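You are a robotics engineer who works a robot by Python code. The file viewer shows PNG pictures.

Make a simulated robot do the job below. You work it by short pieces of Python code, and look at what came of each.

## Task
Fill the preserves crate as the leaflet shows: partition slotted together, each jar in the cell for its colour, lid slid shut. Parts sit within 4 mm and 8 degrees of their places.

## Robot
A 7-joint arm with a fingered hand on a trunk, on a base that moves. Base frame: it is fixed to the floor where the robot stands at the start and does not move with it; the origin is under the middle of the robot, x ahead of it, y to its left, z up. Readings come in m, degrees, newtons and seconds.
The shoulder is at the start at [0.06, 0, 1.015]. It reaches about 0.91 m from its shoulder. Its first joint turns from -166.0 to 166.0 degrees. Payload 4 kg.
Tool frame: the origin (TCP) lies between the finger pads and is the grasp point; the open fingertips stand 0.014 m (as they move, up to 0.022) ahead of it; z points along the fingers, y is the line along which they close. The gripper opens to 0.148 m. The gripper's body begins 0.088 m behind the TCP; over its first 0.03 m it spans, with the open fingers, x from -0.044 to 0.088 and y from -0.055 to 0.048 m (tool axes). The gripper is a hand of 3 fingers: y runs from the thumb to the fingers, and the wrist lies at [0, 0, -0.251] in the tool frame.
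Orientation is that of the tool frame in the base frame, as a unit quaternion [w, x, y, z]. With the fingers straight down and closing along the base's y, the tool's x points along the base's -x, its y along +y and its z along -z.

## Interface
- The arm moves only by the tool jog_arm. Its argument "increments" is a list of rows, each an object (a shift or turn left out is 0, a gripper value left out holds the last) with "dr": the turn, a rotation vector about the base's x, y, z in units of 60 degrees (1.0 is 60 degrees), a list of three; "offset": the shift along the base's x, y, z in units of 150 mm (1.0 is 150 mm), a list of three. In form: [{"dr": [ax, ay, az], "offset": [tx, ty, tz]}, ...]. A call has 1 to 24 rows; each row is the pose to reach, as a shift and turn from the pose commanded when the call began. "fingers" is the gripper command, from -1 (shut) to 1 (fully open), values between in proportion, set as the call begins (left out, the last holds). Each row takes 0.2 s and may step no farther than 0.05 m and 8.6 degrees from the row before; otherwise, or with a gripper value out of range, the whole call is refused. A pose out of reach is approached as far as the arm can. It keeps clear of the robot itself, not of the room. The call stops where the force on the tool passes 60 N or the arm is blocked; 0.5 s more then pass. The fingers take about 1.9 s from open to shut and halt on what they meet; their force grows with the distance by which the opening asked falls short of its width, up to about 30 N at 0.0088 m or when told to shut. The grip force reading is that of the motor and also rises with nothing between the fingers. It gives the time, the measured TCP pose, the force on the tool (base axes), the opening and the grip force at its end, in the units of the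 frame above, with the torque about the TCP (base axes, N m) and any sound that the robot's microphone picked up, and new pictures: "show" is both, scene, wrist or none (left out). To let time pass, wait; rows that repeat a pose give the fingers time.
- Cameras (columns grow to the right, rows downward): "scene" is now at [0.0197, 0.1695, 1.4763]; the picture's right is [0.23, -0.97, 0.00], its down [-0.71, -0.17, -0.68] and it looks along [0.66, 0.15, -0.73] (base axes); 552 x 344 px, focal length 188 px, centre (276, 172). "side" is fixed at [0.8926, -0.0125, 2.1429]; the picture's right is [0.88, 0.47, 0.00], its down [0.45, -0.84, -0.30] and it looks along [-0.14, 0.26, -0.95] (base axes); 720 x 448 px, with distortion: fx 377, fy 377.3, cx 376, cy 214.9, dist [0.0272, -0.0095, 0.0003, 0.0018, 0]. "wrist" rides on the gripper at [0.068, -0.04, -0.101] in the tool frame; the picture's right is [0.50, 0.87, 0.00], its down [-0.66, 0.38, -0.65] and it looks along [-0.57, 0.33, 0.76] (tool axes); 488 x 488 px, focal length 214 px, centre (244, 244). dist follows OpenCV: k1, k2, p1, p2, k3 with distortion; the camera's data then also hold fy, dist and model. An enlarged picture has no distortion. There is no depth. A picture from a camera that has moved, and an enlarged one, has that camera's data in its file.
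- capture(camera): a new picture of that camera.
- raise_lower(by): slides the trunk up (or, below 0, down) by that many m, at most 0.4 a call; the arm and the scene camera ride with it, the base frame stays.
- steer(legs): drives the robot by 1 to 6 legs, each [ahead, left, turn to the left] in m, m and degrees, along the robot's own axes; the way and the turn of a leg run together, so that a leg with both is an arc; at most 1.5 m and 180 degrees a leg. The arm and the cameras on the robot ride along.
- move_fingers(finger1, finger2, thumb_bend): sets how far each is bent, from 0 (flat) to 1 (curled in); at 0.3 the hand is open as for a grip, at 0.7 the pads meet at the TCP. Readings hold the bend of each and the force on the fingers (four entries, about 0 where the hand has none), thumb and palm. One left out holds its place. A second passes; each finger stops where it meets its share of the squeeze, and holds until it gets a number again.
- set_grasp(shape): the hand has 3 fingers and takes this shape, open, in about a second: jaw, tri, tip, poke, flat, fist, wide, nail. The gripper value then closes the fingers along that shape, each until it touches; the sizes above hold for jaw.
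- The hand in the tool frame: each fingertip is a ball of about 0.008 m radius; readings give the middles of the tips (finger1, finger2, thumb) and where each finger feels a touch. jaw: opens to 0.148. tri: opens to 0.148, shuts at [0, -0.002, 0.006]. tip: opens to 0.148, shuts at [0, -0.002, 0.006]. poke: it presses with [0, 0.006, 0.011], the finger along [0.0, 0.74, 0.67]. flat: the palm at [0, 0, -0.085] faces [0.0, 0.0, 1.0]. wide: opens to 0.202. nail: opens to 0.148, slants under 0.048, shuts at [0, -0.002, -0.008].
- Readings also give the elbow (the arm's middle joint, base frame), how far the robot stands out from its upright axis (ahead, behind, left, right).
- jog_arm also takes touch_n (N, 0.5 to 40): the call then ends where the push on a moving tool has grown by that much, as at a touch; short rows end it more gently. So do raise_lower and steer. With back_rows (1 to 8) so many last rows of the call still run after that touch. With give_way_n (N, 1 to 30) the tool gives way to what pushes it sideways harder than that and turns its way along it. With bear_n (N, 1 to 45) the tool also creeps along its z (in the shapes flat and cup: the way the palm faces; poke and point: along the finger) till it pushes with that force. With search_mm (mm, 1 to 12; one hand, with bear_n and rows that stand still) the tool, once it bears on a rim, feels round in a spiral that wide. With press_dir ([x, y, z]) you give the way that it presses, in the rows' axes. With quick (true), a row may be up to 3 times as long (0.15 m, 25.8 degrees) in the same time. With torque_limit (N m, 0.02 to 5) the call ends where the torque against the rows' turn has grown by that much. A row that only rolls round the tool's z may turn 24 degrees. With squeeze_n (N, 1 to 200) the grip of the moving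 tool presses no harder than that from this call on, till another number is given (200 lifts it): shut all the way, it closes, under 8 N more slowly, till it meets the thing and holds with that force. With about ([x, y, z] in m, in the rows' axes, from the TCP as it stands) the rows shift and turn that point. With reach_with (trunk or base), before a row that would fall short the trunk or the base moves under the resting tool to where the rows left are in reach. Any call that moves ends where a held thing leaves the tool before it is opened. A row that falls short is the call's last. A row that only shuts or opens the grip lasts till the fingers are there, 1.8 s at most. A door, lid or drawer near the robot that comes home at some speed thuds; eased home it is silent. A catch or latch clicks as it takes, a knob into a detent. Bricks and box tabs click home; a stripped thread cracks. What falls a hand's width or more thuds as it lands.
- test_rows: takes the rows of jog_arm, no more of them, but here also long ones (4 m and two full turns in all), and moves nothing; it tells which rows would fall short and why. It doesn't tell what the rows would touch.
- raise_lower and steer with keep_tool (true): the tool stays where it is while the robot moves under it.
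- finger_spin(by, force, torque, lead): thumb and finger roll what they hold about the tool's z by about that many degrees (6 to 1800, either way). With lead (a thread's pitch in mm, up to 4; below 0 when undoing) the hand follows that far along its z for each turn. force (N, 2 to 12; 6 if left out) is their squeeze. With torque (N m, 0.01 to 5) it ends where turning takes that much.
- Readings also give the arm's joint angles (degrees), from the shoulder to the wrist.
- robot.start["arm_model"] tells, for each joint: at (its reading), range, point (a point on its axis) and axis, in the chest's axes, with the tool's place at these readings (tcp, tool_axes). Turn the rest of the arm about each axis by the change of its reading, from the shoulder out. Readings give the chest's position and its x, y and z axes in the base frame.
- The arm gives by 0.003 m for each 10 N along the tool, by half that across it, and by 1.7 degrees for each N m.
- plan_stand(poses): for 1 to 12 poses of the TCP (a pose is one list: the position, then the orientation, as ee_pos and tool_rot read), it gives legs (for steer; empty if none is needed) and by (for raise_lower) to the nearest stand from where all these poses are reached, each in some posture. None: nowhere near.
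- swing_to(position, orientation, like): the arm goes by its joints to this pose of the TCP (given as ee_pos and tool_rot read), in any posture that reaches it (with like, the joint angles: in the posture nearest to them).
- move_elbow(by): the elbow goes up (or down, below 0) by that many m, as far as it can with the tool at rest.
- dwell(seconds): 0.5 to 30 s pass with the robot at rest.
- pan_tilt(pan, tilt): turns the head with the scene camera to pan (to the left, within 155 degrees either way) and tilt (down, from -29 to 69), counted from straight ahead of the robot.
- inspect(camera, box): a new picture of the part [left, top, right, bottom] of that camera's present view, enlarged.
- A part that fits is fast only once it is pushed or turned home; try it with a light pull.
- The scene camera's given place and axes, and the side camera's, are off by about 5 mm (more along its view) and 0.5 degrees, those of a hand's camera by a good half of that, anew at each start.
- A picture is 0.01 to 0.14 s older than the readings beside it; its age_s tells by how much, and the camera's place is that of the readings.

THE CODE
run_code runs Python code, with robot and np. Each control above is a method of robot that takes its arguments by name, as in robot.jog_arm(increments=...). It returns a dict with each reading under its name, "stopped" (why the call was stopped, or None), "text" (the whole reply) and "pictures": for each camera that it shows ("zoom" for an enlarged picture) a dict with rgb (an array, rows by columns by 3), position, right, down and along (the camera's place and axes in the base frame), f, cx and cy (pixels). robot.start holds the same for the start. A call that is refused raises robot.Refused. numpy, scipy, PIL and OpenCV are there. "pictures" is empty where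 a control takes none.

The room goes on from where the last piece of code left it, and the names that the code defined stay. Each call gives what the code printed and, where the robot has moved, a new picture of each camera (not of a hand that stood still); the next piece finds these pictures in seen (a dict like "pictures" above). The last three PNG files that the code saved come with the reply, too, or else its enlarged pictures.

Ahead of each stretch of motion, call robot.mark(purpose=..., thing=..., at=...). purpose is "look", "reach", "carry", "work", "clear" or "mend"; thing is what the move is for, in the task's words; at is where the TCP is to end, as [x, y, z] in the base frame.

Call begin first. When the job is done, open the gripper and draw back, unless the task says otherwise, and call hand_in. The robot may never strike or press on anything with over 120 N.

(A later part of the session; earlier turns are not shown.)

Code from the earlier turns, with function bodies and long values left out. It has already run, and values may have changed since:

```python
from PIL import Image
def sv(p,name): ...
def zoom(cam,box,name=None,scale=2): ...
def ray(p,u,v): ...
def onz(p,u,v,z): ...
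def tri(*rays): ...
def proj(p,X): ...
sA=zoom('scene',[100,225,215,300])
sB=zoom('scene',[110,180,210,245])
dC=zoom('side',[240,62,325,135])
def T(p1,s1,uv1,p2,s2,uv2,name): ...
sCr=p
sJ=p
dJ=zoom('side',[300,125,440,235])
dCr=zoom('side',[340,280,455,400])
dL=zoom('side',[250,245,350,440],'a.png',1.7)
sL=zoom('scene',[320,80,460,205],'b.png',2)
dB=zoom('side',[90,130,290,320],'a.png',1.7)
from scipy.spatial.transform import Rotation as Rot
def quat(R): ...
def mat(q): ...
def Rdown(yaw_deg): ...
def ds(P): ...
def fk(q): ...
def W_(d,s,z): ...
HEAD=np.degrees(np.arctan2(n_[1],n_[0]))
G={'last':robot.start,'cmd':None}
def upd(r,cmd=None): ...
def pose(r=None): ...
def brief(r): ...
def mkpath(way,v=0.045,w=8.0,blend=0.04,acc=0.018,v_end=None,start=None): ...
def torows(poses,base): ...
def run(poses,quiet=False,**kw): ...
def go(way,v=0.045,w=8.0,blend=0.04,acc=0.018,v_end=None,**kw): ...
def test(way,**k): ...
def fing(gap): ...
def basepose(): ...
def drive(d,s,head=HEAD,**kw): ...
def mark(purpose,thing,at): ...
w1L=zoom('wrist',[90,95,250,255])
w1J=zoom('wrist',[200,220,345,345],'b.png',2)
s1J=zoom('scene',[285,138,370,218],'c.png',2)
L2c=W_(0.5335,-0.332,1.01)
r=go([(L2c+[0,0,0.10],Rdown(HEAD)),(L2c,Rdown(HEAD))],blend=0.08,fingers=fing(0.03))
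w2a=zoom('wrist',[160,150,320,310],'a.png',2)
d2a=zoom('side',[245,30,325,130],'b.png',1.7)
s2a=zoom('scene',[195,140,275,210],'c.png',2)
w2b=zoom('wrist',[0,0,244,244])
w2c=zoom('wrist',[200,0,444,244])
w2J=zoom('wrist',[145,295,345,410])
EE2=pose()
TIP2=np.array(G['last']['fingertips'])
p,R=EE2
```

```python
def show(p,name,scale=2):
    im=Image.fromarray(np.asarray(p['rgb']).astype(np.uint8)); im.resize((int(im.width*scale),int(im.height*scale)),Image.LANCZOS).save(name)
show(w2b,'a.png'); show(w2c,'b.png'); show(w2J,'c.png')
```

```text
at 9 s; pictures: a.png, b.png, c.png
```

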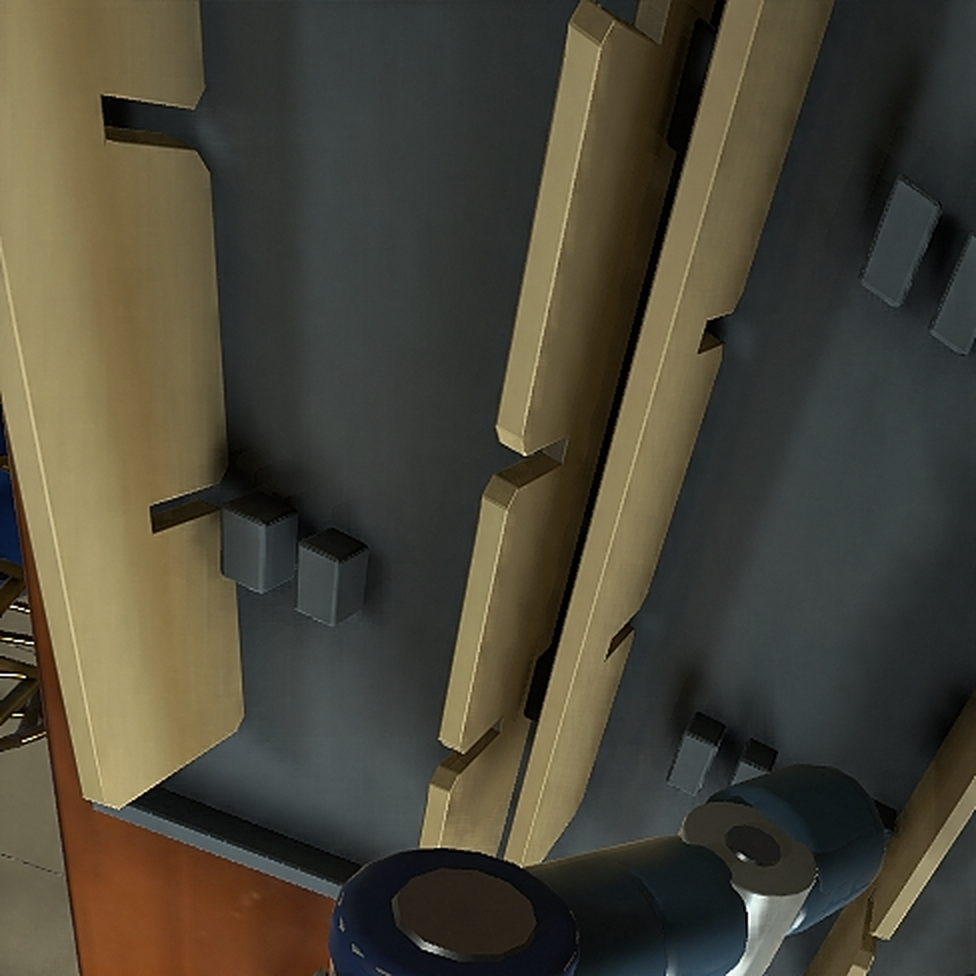

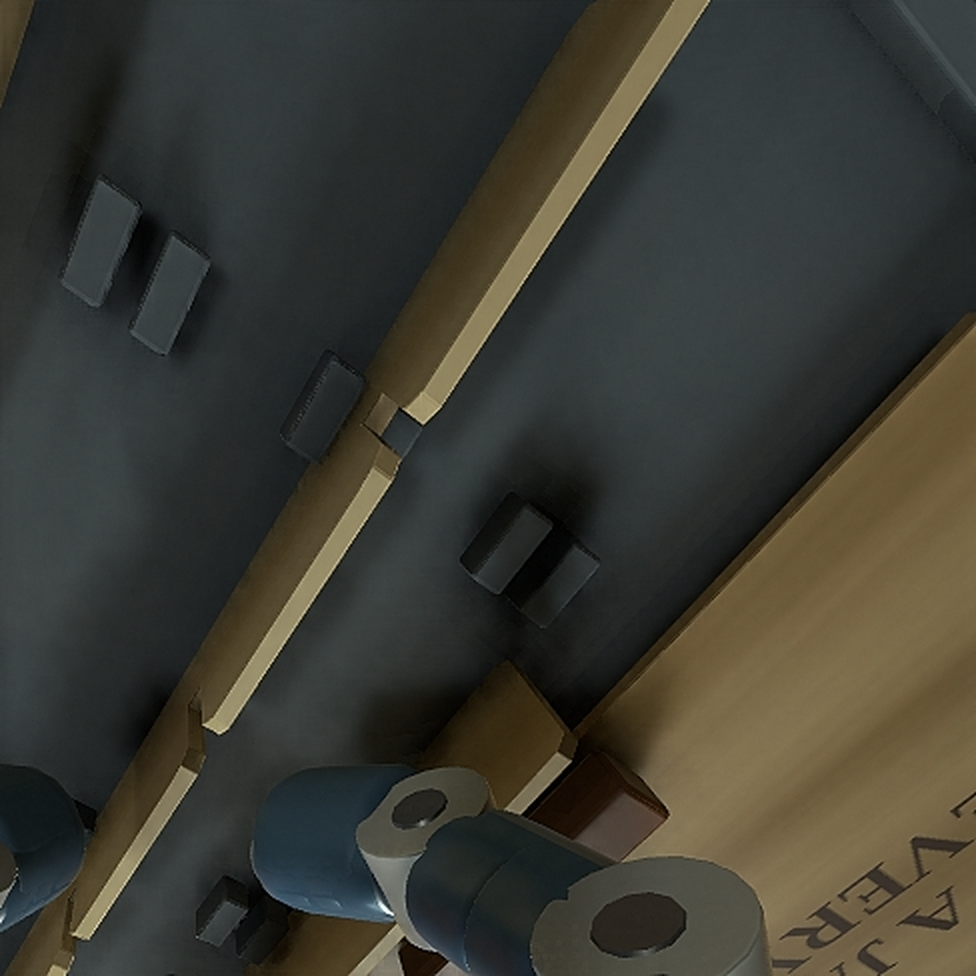

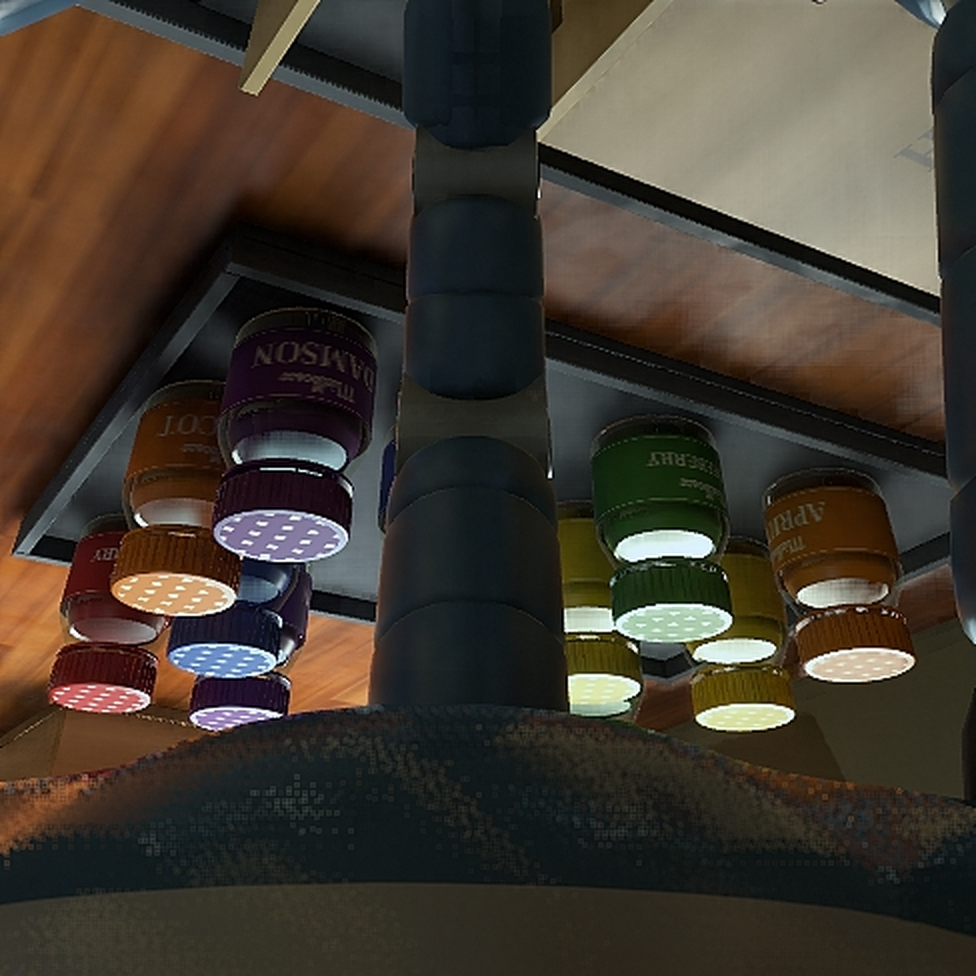

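```python
from scipy.optimize import least_squares
OBS=[]  # (pic,cam,shot,u,v,name,sigma_px)
def add(p,cam,shot,sc,d,sig=1.5):
    for k,(u,v) in d.items(): OBS.append((p,cam,shot,u/sc,v/sc,k,sig/sc))
add(sJ,'scene',0,2,dict(purpleA=(413,457),orangeA=(565,429),blueA=(445,323),blueB=(655,338),redA=(824,324),purpleB=(768,251),greenA=(326,255),orangeB=(286,158),yellowA=(473,193),yellowB=(425,113),redB=(638,159),greenB=(607,74)))
add(dJ,'side',None,1.7,dict(purpleA=(282,198),orangeA=(275,327),blueA=(457,246),blueB=(377,430),redA=(342,590),purpleB=(476,569),greenA=(598,151),orangeB=(783,126),yellowA=(665,300),yellowB=(831,271),redB=(680,475),greenB=(862,477)))
add(w1J,'wrist',1,2,dict(redA=(436,366),purpleB=(350,458),blueB=(553,470),orangeA=(729,464),purpleA=(830,531),blueA=(638,598),yellowA=(441,668),greenA=(604,698),orangeB=(493,778)))
add(s1J,'scene',1,2,dict(orangeB=(431,87),yellowB=(568,97),greenB=(754,130),greenA=(413,190),yellowA=(566,191),redB=(730,226),blueA=(473,297),purpleB=(797,372),blueB=(641,400),purpleA=(378,400),orangeA=(513,442),redA=(804,471)))
add(w2J,'wrist',2,2,dict(purpleA=(281,535),orangeA=(173,592),redA=(100,696),blueB=(222,659),greenA=(673,622),orangeB=(859,664),yellowB=(744,716)))
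pre=lambda s,d:{s+k:v for k,v in d.items()}
add(w2c,'wrist',2,2,pre('L2',dict(a1=(428,398),b0=(383,474))),2.5)
add(w2a,'wrist',2,2,pre('L2',dict(b1=(578,191),c0=(533,260),c1=(368,513),d0=(337,561),d1=(219,740))),2.5)
add(sB,'scene',0,2,pre('L2',dict(a0=(82,539),a1=(275,475),b0=(322,456),b1=(504,396),c0=(548,382),c1=(720,322),d0=(762,306),d1=(928,251))),3)
add(dC,'side',None,1.7,pre('L2',dict(a0=(681,42),a1=(694,153),b0=(697,182),b1=(711,299),c0=(713,324),c1=(726,443),d0=(730,473),d1=(743,594))),2)
add(w2b,'wrist',2,2,pre('L1',dict(b0=(588,35),b1=(512,428),c0=(494,502),c1=(452,738),d0=(440,787))),2.5)
add(dC,'side',None,1.7,pre('L1',dict(a0=(420,78),a1=(428,190),b0=(432,220),b1=(441,333),c0=(445,363),c1=(455,482),d0=(459,510),d1=(469,633))),2)
add(sA,'scene',0,2,pre('L1',dict(a0=(127,343),a1=(313,268),b0=(360,251),b1=(537,184),c0=(580,166),c1=(746,104),d0=(788,88),d1=(941,31))),3)
add(sA,'scene',0,2,dict(S1a=(311,514),S1b=(945,215),S2a=(258,239),S2b=(845,21)),3)
add(sB,'scene',0,2,dict(S3a=(403,264),S3b=(959,85)),3)
add(dC,'side',None,1.7,dict(S1a=(227,227),S1b=(288,635),S2a=(470,146),S2b=(510,555),S3a=(877,204),S3b=(934,618)),2)
add(sCr,'scene',0,2,dict(cBL=(203,194),cBR=(700,99),cFL=(457,436)),3)
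add(dCr,'side',None,1.5,dict(cBL=(690,62),cBR=(750,583),cFL=(321,93)),2)
add(sL,'scene',0,2,dict(lfTL=(353,177),lfBL=(394,637)),3); add(dL,'side',None,1.7,dict(lfTL=(562,41),lfBL=(451,141)),3)
add(w1J,'wrist',1,2,dict(lfTL=(137,410)),3)
# fingertips as known points
KN={}
for i,t in enumerate(TIP2): KN['tip2_%d'%i]=(2,EE2[0]+EE2[1]@t)
add(s2a,'scene',2,2,{'tip2_1':(650,424),'tip2_2':(577,485)},4)
add(d2a,'side',None,1.7,{'tip2_2':(582,425)},4)
add(w2a,'wrist',2,2,{'tip2_1':(505,650),'tip2_0':(712,372),'tip2_2':(293,352)},10)
def corr(p,d6,sh=None):
    q=dict(p); B=np.c_[p['right'],p['down'],p['along']]
    u,_,vt=np.linalg.svd(B);B=u@vt
    B2=B@Rot.from_rotvec(d6[3:]).as_matrix(); o=np.array(p['position'])+B@d6[:3]
    if sh is not None: B2=Rot.from_rotvec(sh[3:]).as_matrix()@B2; o=o+sh[:3]
    q['position']=o;q['right'],q['down'],q['along']=B2.T; return q
CAL={'wrist':np.zeros(6),'scene':np.zeros(6),'side':np.zeros(6)}; PT={}
def bundle(verbose=True):
    names=sorted({o[5] for o in OBS if o[5] not in KN and sum(1 for x in OBS if x[5]==o[5])>1})
    shots=sorted({(o[1],o[2]) for o in OBS if o[2] is not None})
    ob=[o for o in OBS if o[5] in KN or o[5] in names]
    X0=[PT[n] if n in PT else tri(*[ray(o[0],o[3],o[4]) for o in ob if o[5]==n])[0] for n in names]
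    cams=['wrist','scene','side']
    x0=np.r_[np.concatenate([CAL[c] for c in cams]),np.zeros(6*len(shots)),np.ravel(X0)]
    pri=np.r_[[.002,.002,.003]+[np.radians(.3)]*3,[.004,.004,.007]+[np.radians(.5)]*3,[.004,.004,.007]+[np.radians(.5)]*3,([.0007]*3+[np.radians(.1)]*3)*len(shots)]
    npar=len(pri); groups={}
    for o in ob: groups.setdefault(id(o[0]),[]).append(o)
    def f(x,det=False):
        X=x[npar:].reshape(-1,3);res=[];lab=[]
        for g in groups.values():
            o=g[0];ci=cams.index(o[1]); sh=None if o[2] is None else x[18+6*shots.index((o[1],o[2])):][:6]
            q=corr(o[0],x[6*ci:6*ci+6],sh)
            for o in g:
                P=KN[o[5]][1] if o[5] in KN else X[names.index(o[5])]
                res.append((proj(q,P)-[o[3],o[4]])/o[6]);lab.append((o[1],o[2],o[5]))
        if det: return res,lab
        return np.r_[np.ravel(res),x[:npar]/pri]
    s=least_squares(f,x0,loss='soft_l1',f_scale=2,x_scale='jac')
    for i,c in enumerate(cams): CAL[c]=s.x[6*i:6*i+6]
    for n,P in zip(names,s.x[npar:].reshape(-1,3)): PT[n]=P
    res,lab=f(s.x,True)
    C=np.linalg.inv(s.jac.T@s.jac); sd=np.sqrt(np.diag(C))
    if verbose:
        print('rms',np.sqrt(np.mean(np.square(res))))
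        for i,c in enumerate(cams): print(c,CAL[c][:3]*1000,np.degrees(CAL[c][3:]),'sd',np.round(sd[6*i:6*i+3]*1000,1),np.round(np.degrees(sd[6*i+3:6*i+6]),2))
        for i,sh in enumerate(shots): print(sh,np.round(s.x[18+6*i:][:3]*1000,1),np.round(np.degrees(s.x[18+6*i:][3:6]),2))
        for r_,l in zip(res,lab):
            if np.abs(r_).max()>2: print('  out',l,np.round(r_,1))
    return s
s=bundle()
for k in PT: print(k,ds(PT[k]))
```

```text
rms 0.373904595195847
wrist [2.0071 0.9869 1.9187] [-0.0961 -0.1178 -0.1752] sd [0.9 0.9 1.5] [0.13 0.13 0.14]
scene [3.0037 5.315  1.8426] [ 0.1172 -0.0679  0.3007] sd [1.9 2.  2.2] [0.16 0.15 0.14]
side [ 0.61    2.5347 -1.4886] [ 0.2323 -0.0097  0.305 ] sd [3.2 3.2 4. ] [0.15 0.14 0.14]
('scene', 0) [-0.2 -0.2 -0.1] [-0.01  0.01  0.01]
('scene', 1) [ 0.  0. -0.] [ 0.    0.01 -0.02]
('scene', 2) [0.  0.1 0.1] [ 0.03 -0.    0.  ]
('wrist', 1) [0.1 0.2 0.2] [ 0.02 -0.02 -0.01]
('wrist', 2) [ 0.   0.2 -0.2] [-0.    0.02  0.02]
  out ('wrist', 2, 'tip2_1') [ 0.1 -2.4]
L1a0 [ 0.4413 -0.4504  0.9513]
L1a1 [ 0.4409 -0.4017  0.9532]
L1b0 [ 0.4412 -0.3897  0.9523]
L1b1 [ 0.4412 -0.3419  0.9527]
L1c0 [ 0.4409 -0.3297  0.9528]
L1c1 [ 0.441  -0.2819  0.9521]
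L1d0 [ 0.4409 -0.2698  0.9527]
L1d1 [ 0.4407 -0.2219  0.9522]
L2a0 [ 0.5353 -0.4487  0.9534]
L2a1 [ 0.5346 -0.4009  0.9532]
L2b0 [ 0.5352 -0.3893  0.9528]
L2b1 [ 0.535  -0.3405  0.953 ]
L2c0 [ 0.5349 -0.3295  0.9532]
L2c1 [ 0.5347 -0.2811  0.9535]
L2d0 [ 0.5349 -0.2694  0.9529]
L2d1 [ 0.5346 -0.221   0.953 ]
S1a [ 0.3695 -0.3985  0.9525]
S1b [ 0.3799 -0.2306  0.953 ]
S2a [ 0.4571 -0.4171  0.9536]
S2b [ 0.457  -0.2497  0.9525]
S3a [ 0.597  -0.369   0.9534]
S3b [ 0.5976 -0.2018  0.9518]
blueA [ 0.6978 -0.0146  0.9776]
blueB [0.646  0.0739 0.977 ]
cBL [0.8617 0.4565 0.9977]
cBR [0.8397 0.709  0.9987]
cFL [0.6666 0.4406 0.9966]
greenA [ 0.7734 -0.0544  0.9776]
greenB [0.8698 0.1359 0.9779]
lfBL [0.3533 0.3282 0.908 ]
lfTL [0.503  0.3217 1.1673]
orangeA [0.6047 0.013  0.9768]
orangeB [ 0.8662 -0.0532  0.9777]
purpleA [ 0.6165 -0.055   0.977 ]
purpleB [0.6828 0.1512 0.9771]
redA [0.6194 0.1513 0.9768]
redB [0.7848 0.1206 0.9772]
yellowA [0.7929 0.0301 0.9773]
yellowB [0.8751 0.0283 0.9778]
at 9 s; pictures: none, as the robot has not moved
```

```python
def C(p,cam): return corr(p,CAL[cam])
def toolray(p,ee,u,v):
    o,d=ray(C(p,'wrist'),u,v); return ee[1].T@(o-ee[0]),ee[1].T@d
def fpl(p,ee,u,v,az,w):
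    o,d=toolray(p,ee,u,v); er=np.array([np.cos(np.radians(az)),np.sin(np.radians(az)),0]); et=np.array([-er[1],er[0],0])
    t=(w-o@et)/(d@et); X=o+t*d; return np.array([X@er,X[2]])
EE0=pose(robot.start); W0=robot.start['pictures']['wrist']
for w in (0.008,0.0095):
    print('w',w)
    print('b .62 thumb DIP',fpl(w2a,EE2,86,185.5,-90,w),'PIP',fpl(w2b,EE2,233,455,-90,w))
    print('b .62 f1 DIP',fpl(w2a,EE2,441,159,30,-w),'PIP',fpl(w2c,EE2,319,462,30,-w))
    print('b .3 thumb DIP',fpl(W0,EE0,75,166,-90,w),'PIP',fpl(W0,EE0,57,222,-90,w))
    print('b .3 f1 DIP',fpl(W0,EE0,405,164,30,-w),'PIP',fpl(W0,EE0,427,225,30,-w))
cD=C(dCr,'side')
for uv in [(321,93),(690,62),(750,583),(356,617)]:
    print(ds(onz(cD,uv[0]/1.5,uv[1]/1.5,0.9978)))
print('edge',[ds(onz(C(dB,'side'),u/1.7,v/1.7,0.903)) for u,v in [(827,20),(848,350),(872,700)]])
p=zoom('side',[190,160,270,260],'a.png',1.7); dCh=p
```

```text
w 0.008
b .62 thumb DIP [ 0.0334 -0.0153] PIP [ 0.0535 -0.042 ]
b .62 f1 DIP [ 0.0387 -0.0115] PIP [ 0.0516 -0.0422]
b .3 thumb DIP [ 0.0774 -0.0185] PIP [ 0.0665 -0.0478]
b .3 f1 DIP [ 0.0783 -0.0169] PIP [ 0.0676 -0.0494]
w 0.0095
b .62 thumb DIP [ 0.0335 -0.0174] PIP [ 0.0531 -0.0435]
b .62 f1 DIP [ 0.0387 -0.0138] PIP [ 0.0512 -0.0437]
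b .3 thumb DIP [ 0.0763 -0.0205] PIP [ 0.0657 -0.0491]
b .3 f1 DIP [ 0.0773 -0.019 ] PIP [ 0.0668 -0.0507]
[0.6669 0.4405 0.9978]
[0.8614 0.4568 0.9978]
[0.8393 0.7095 0.9978]
[0.6456 0.6926 0.9978]
edge [array([ 0.3359, -0.2164,  0.903 ]), array([0.3341, 0.104 , 0.903 ]), array([0.3337, 0.3995, 0.903 ])]
at 9 s; pictures: a.png
```

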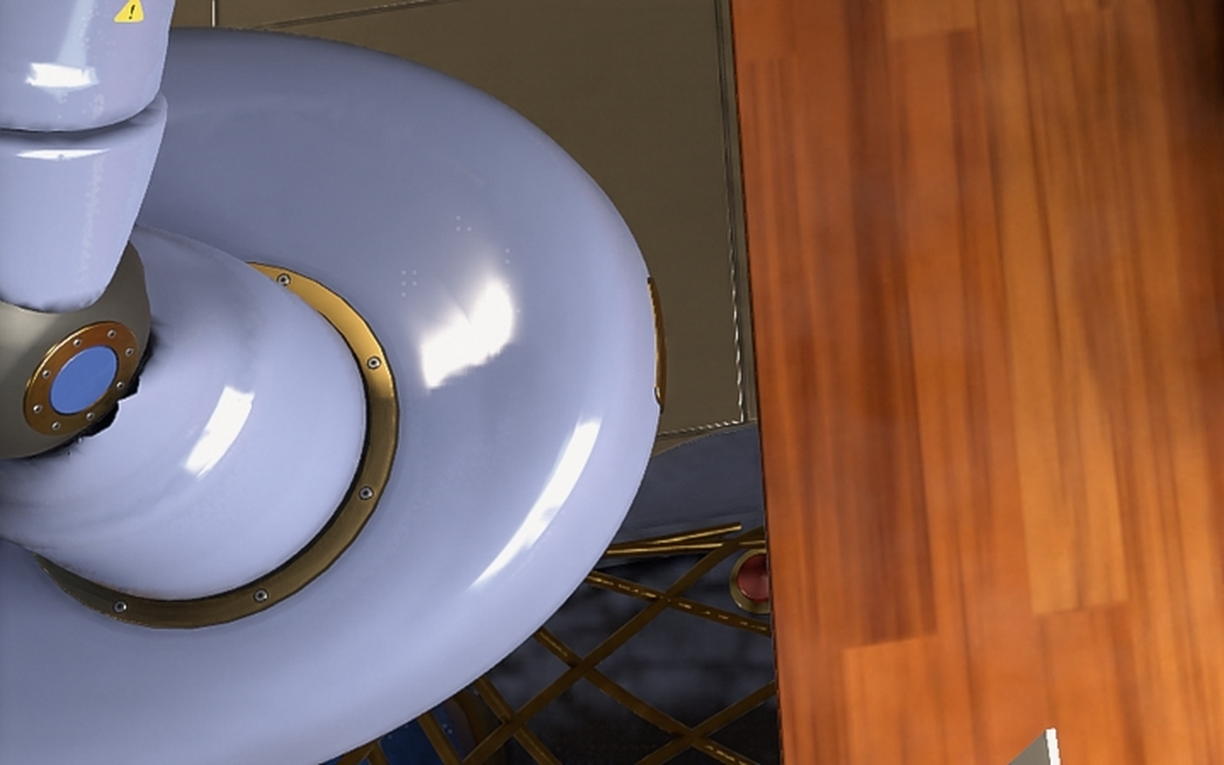

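```python
def sync(): G['cmd']=pose()
def mv(way,**kw):
    sync(); return go(way,**kw)
def grip(gap,n=1,**kw):
    r=robot.jog_arm(increments=[{'offset':[0,0,0]}]*n,fingers=(-1 if gap<=0 else fing(gap)),**kw); upd(r); brief(r); print('   tips',r['fingertips'],'ff',r['finger forces']); return r
P=W_(0.538,-0.335,0.947)
mark('reach','long partition strip',P)
r=mv([(P+[0,0,0.025],Rdown(HEAD)),(P,Rdown(HEAD))],v=0.025,acc=0.012,v_end=0.006,blend=0.02)
w3a=zoom('wrist',[160,150,320,310],'a.png',2); EE3=pose()
```

```text
t 10.4 stop None | p [0.2237 0.5946 0.9477] ds [ 0.5387 -0.3367  0.9477] yaw 37.43 zax [ 0.0009  0.0018 -1.    ] | F [-1.0, 0.0, 0.3] T [0.0, -0.03, 0.0] gap 0.0293 grip 0.0 
   q [-48.1, 54.8, -3.1, 63.1, 2.8, 62.1, 45.2] elbow ds [ 0.3267 -0.1215  1.3193] base [0.1187, -0.0376, 37.9] chestz 1.1543
at 10 s; pictures: scene, wrist, side, a.png
```

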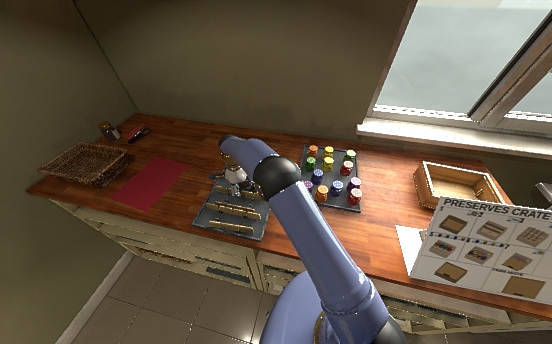

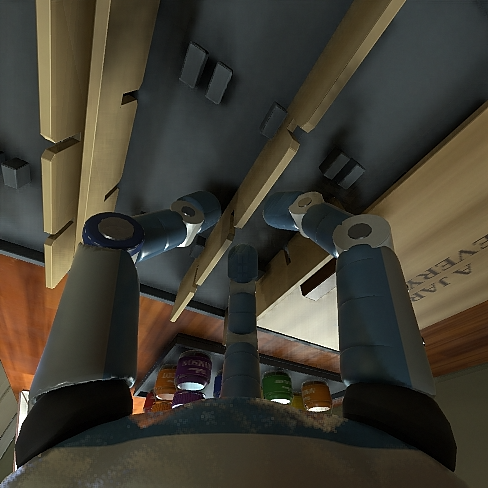

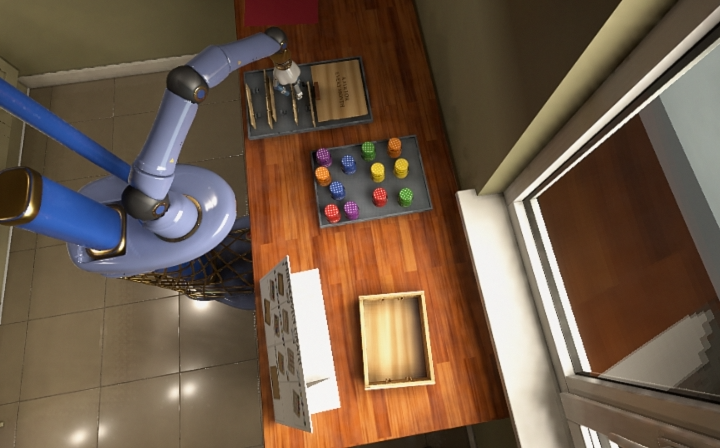

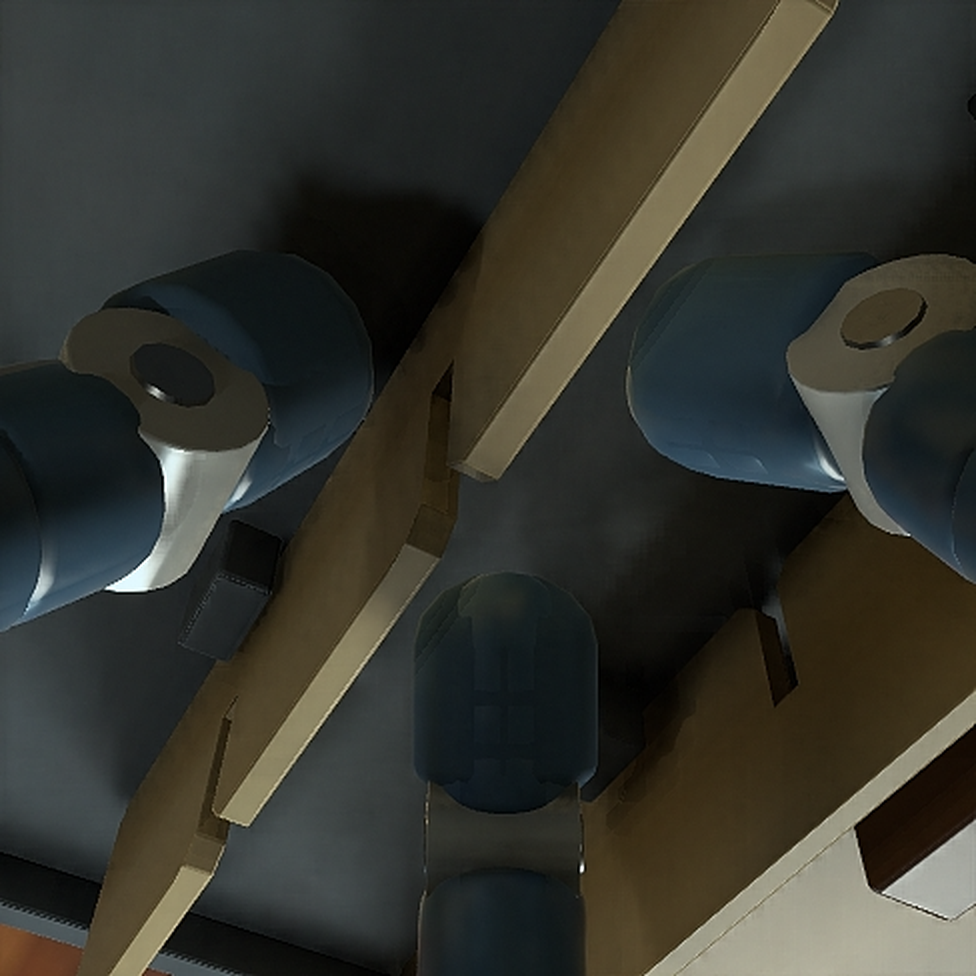

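```python
add(w3a,'wrist',3,2,pre('L2',dict(b1=(484,469),c0=(424,550),c1=(234,818),d0=(197,869))),3)
s=bundle()
for k in ('L2b1','L2c0','L2c1','L2d0'): print(k,ds(PT[k]),EE3[1].T@(PT[k]-EE3[0]))
r=grip(0,squeeze_n=20)
w4a=zoom('wrist',[160,150,320,310],'a.png',2); EE4=pose()
```

```text
rms 0.3744574912000501
wrist [1.46   1.275  1.6571] [-0.0979 -0.1007 -0.1968] sd [0.8 0.8 1.5] [0.13 0.13 0.14]
scene [3.1906 5.3128 1.6952] [ 0.1248 -0.0835  0.2794] sd [1.9 2.  2.2] [0.15 0.15 0.14]
side [ 1.0391  2.581  -2.1868] [ 0.2339 -0.0077  0.2715] sd [3.2 3.2 4. ] [0.15 0.14 0.13]
('scene', 0) [-0.1 -0.2 -0.1] [-0.01  0.01  0.01]
('scene', 1) [ 0.  0. -0.] [-0.    0.01 -0.02]
('scene', 2) [0.  0.1 0.1] [ 0.02 -0.    0.  ]
('wrist', 1) [0.  0.2 0.1] [ 0.01 -0.02 -0.01]
('wrist', 2) [ 0.1  0.8 -0.5] [0.02 0.03 0.03]
('wrist', 3) [-0.  -0.6  0.4] [-0.03 -0.01 -0.01]
  out ('wrist', 2, 'tip2_1') [ 0.1 -2.3]
L2b1 [ 0.5351 -0.3407  0.9528] [ 0.004  -0.0035 -0.0051]
L2c0 [ 0.5349 -0.3296  0.9532] [-0.0071 -0.0038 -0.0055]
L2c1 [ 0.5348 -0.2813  0.9531] [-0.0554 -0.0039 -0.0055]
L2d0 [ 0.5349 -0.2695  0.9528] [-0.0672 -0.0038 -0.0051]
t 11.7 stop None | p [0.2236 0.5945 0.9479] ds [ 0.5385 -0.3367  0.9479] yaw 37.43 zax [ 0.0009  0.0018 -1.    ] | F [0.3, -1.2, -0.1] T [-0.02, -0.01, 0.03] gap 0.0051 grip 10.5 
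   q [-48.1, 54.7, -3.1, 63.2, 2.8, 62.1, 45.2] elbow ds [ 0.3293 -0.1198  1.317 ] base [0.1187, -0.0376, 37.9] chestz 1.1543
   tips [[0.0068, 0.005, 0.0072], [-0.0107, 0.0065, 0.0065], [0.0002, -0.0119, 0.0074]] ff [1.5, 0.1, 0.0, 0.0, 1.4, 0.1]
at 12 s; pictures: scene, wrist, side, a.png
```

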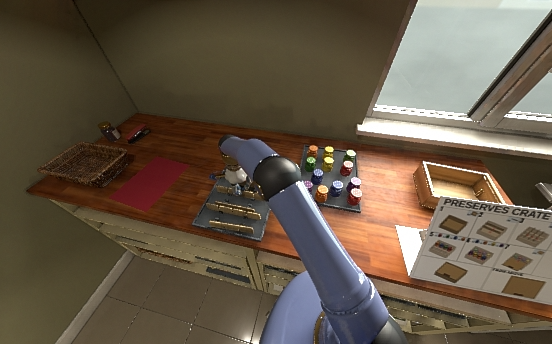

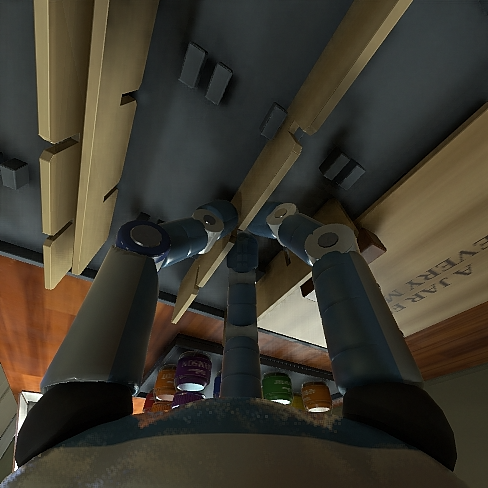

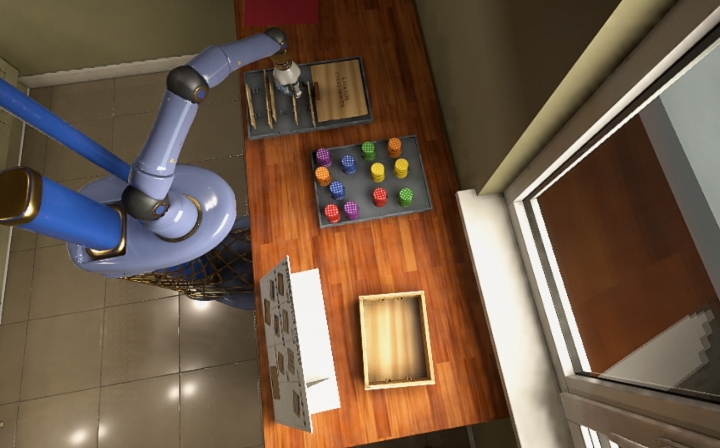

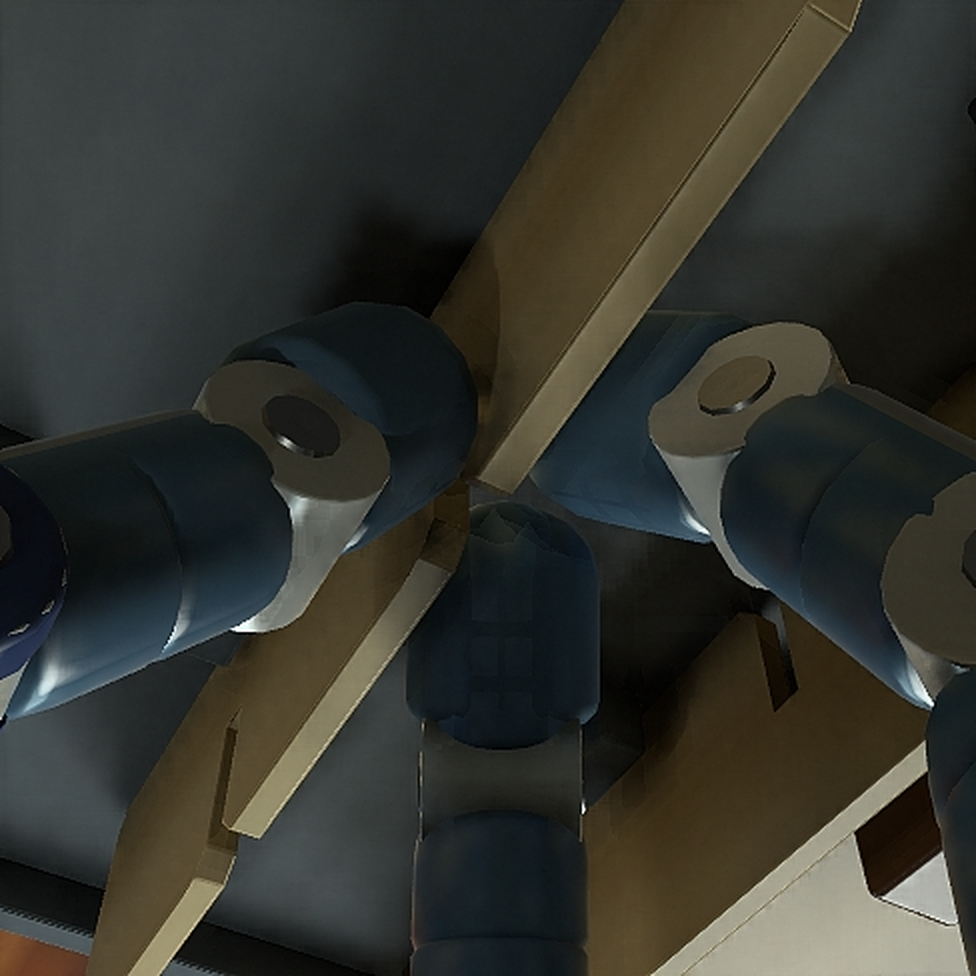

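```python
r=upd(robot.dwell(seconds=0.5)); print(r['text'])
```

```text
time: 12.2
ee_pos: [0.2232, 0.5942, 0.9477]
tool_rot: [0.001, 0.442, 0.897, 0.001]
force: [-1.1, -0.4, -0.2]
mean force: [-0.64, -0.68, 0.29]
wrist_torque: [-0.02, 0.05, 0.01]
finger_gap: 0.0032
grip_force: 19.1
shape: jaw
bend: [0.71, 0.71, 0.69]
finger forces: [19.7, 0.0, 0.1, 0.0, 20.2, 0.0]
fingertips: [[0.0048, 0.0046, 0.0048], [-0.0064, 0.0049, 0.0036], [0.0005, -0.0092, 0.0061]]
touch: [[0.0026, 0.0023, 0.0048], -, [0.0001, -0.0047, 0.0063]]
joint angles: [-48.1, 54.7, -3.1, 63.3, 2.8, 62.1, 45.2]
elbow: [0.189, 0.2951, 1.317]
trunk travel left (down, up): [-0.59, 0.0]
robot x, y, heading: [0.1187, -0.0377, 37.9]
stands out: [0.527, 0.331, 0.529, 0.307]
chest position: [0.1147, -0.0375, 1.1543]
chest axes: [[0.7902, 0.6129, 0.0], [-0.6129, 0.7902, -0.0002], [-0.0001, 0.0002, 1.0]]
head pan, tilt: [13.1, 47.2]
at 12 s; pictures: scene, wrist, side
```

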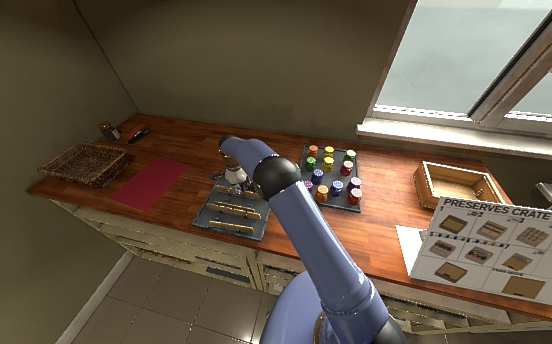

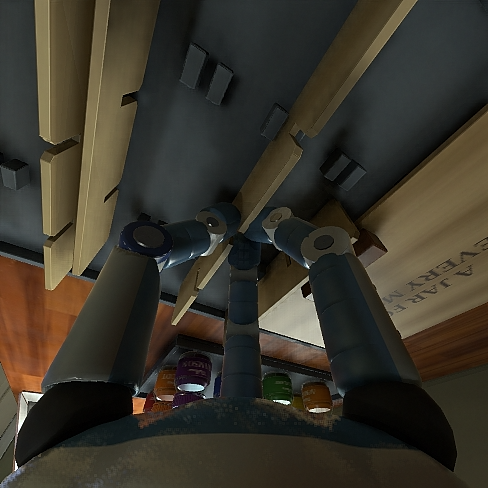

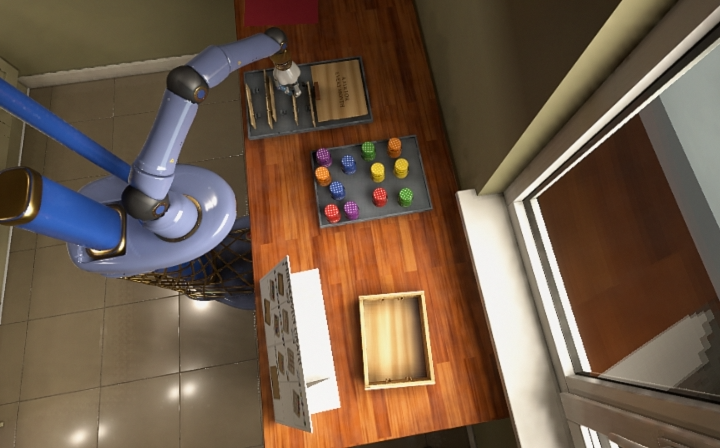

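```python
CY=HEAD-4.9
p0,_=pose()
P=W_(0.735,0.10,1.06)
mark('carry','long partition strip',W_(0.786,0.578,0.947))
r=mv([(p0+[0,0,0.10],Rdown(HEAD)),(P,Rdown(CY))],blend=0.06,acc=0.012); print(r['fingertips'],r['finger forces'],r.get('touch'))
w5a=zoom('wrist',[160,150,320,310],'a.png',2); EE5=pose()
```

```text
t 16.0 stop None | p [0.6465 0.369  1.0612] ds [0.7377 0.0992 1.0612] yaw 32.61 zax [-0.0027 -0.0008 -1.    ] | F [0.3, 0.1, -1.1] T [0.0, -0.01, 0.01] gap 0.0031 grip 19.6 
   q [-2.4, 50.9, -6.6, 50.4, 5.2, 79.1, 2.4] elbow ds [0.4121 0.0883 1.3373] base [0.1187, -0.0376, 37.9] chestz 1.1544
[[0.0048, 0.0046, 0.0048], [-0.0064, 0.0049, 0.0036], [0.0005, -0.0092, 0.0061]] [0.1, 0.1, 0.0, 0.0, 19.2, 0.1] [None, None, [0.0003, -0.0043, 0.0061]]
at 16 s; pictures: scene, wrist, side, a.png
```

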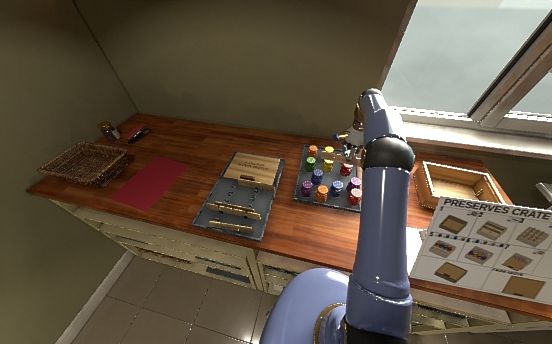

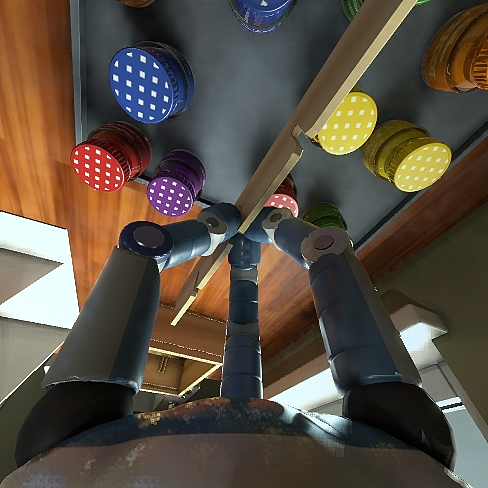

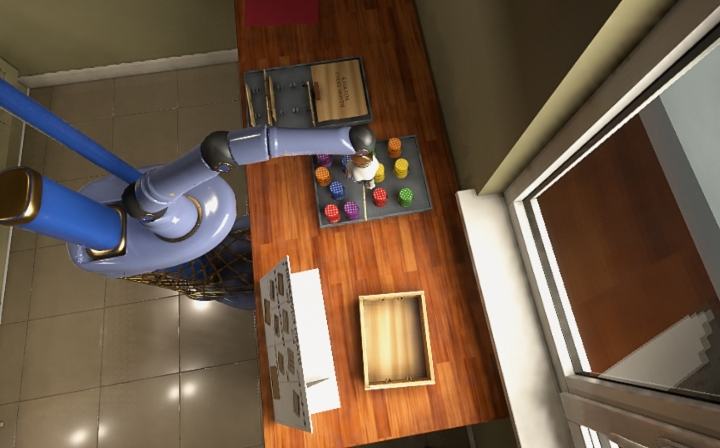

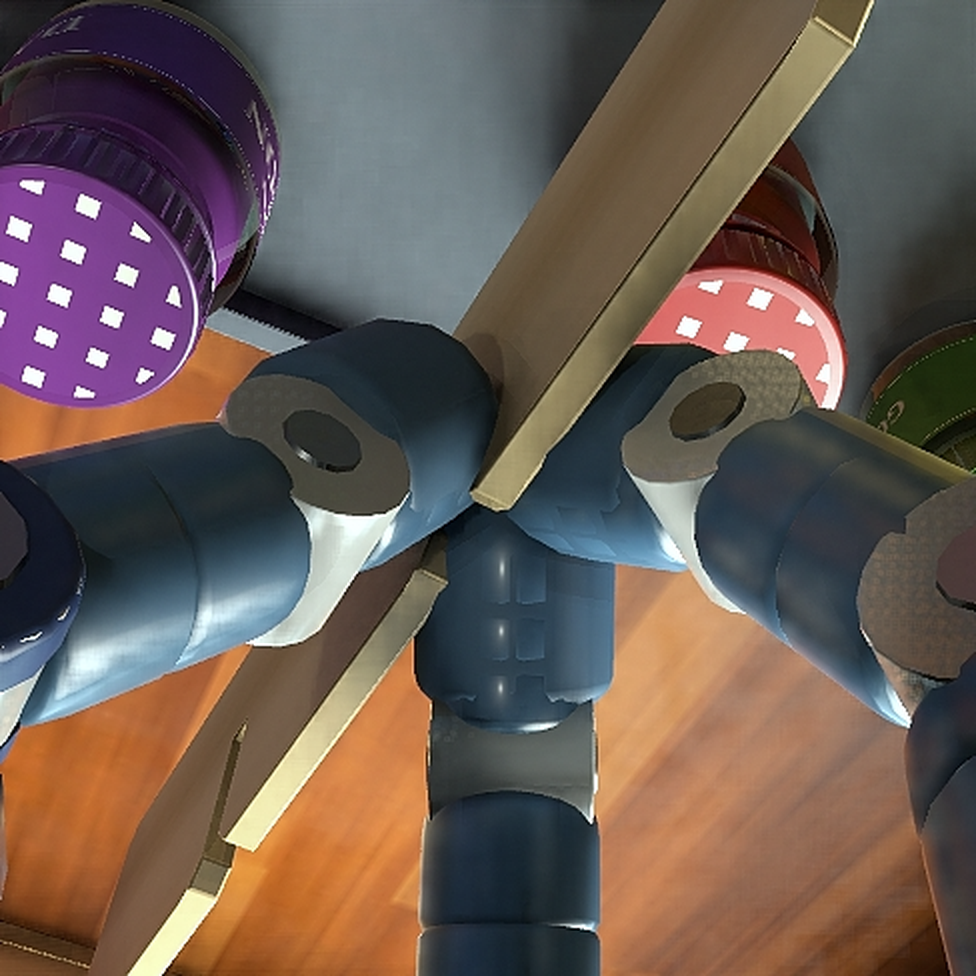

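```python
w5b=zoom('wrist',[230,0,470,240],'a.png',2)
w5c=zoom('wrist',[50,20,290,260],'b.png',2)
w5d=zoom('wrist',[130,255,250,400],'c.png',2)
d5=zoom('side',[320,140,410,230])
```

```text
at 16 s; pictures: a.png, b.png, c.png
```

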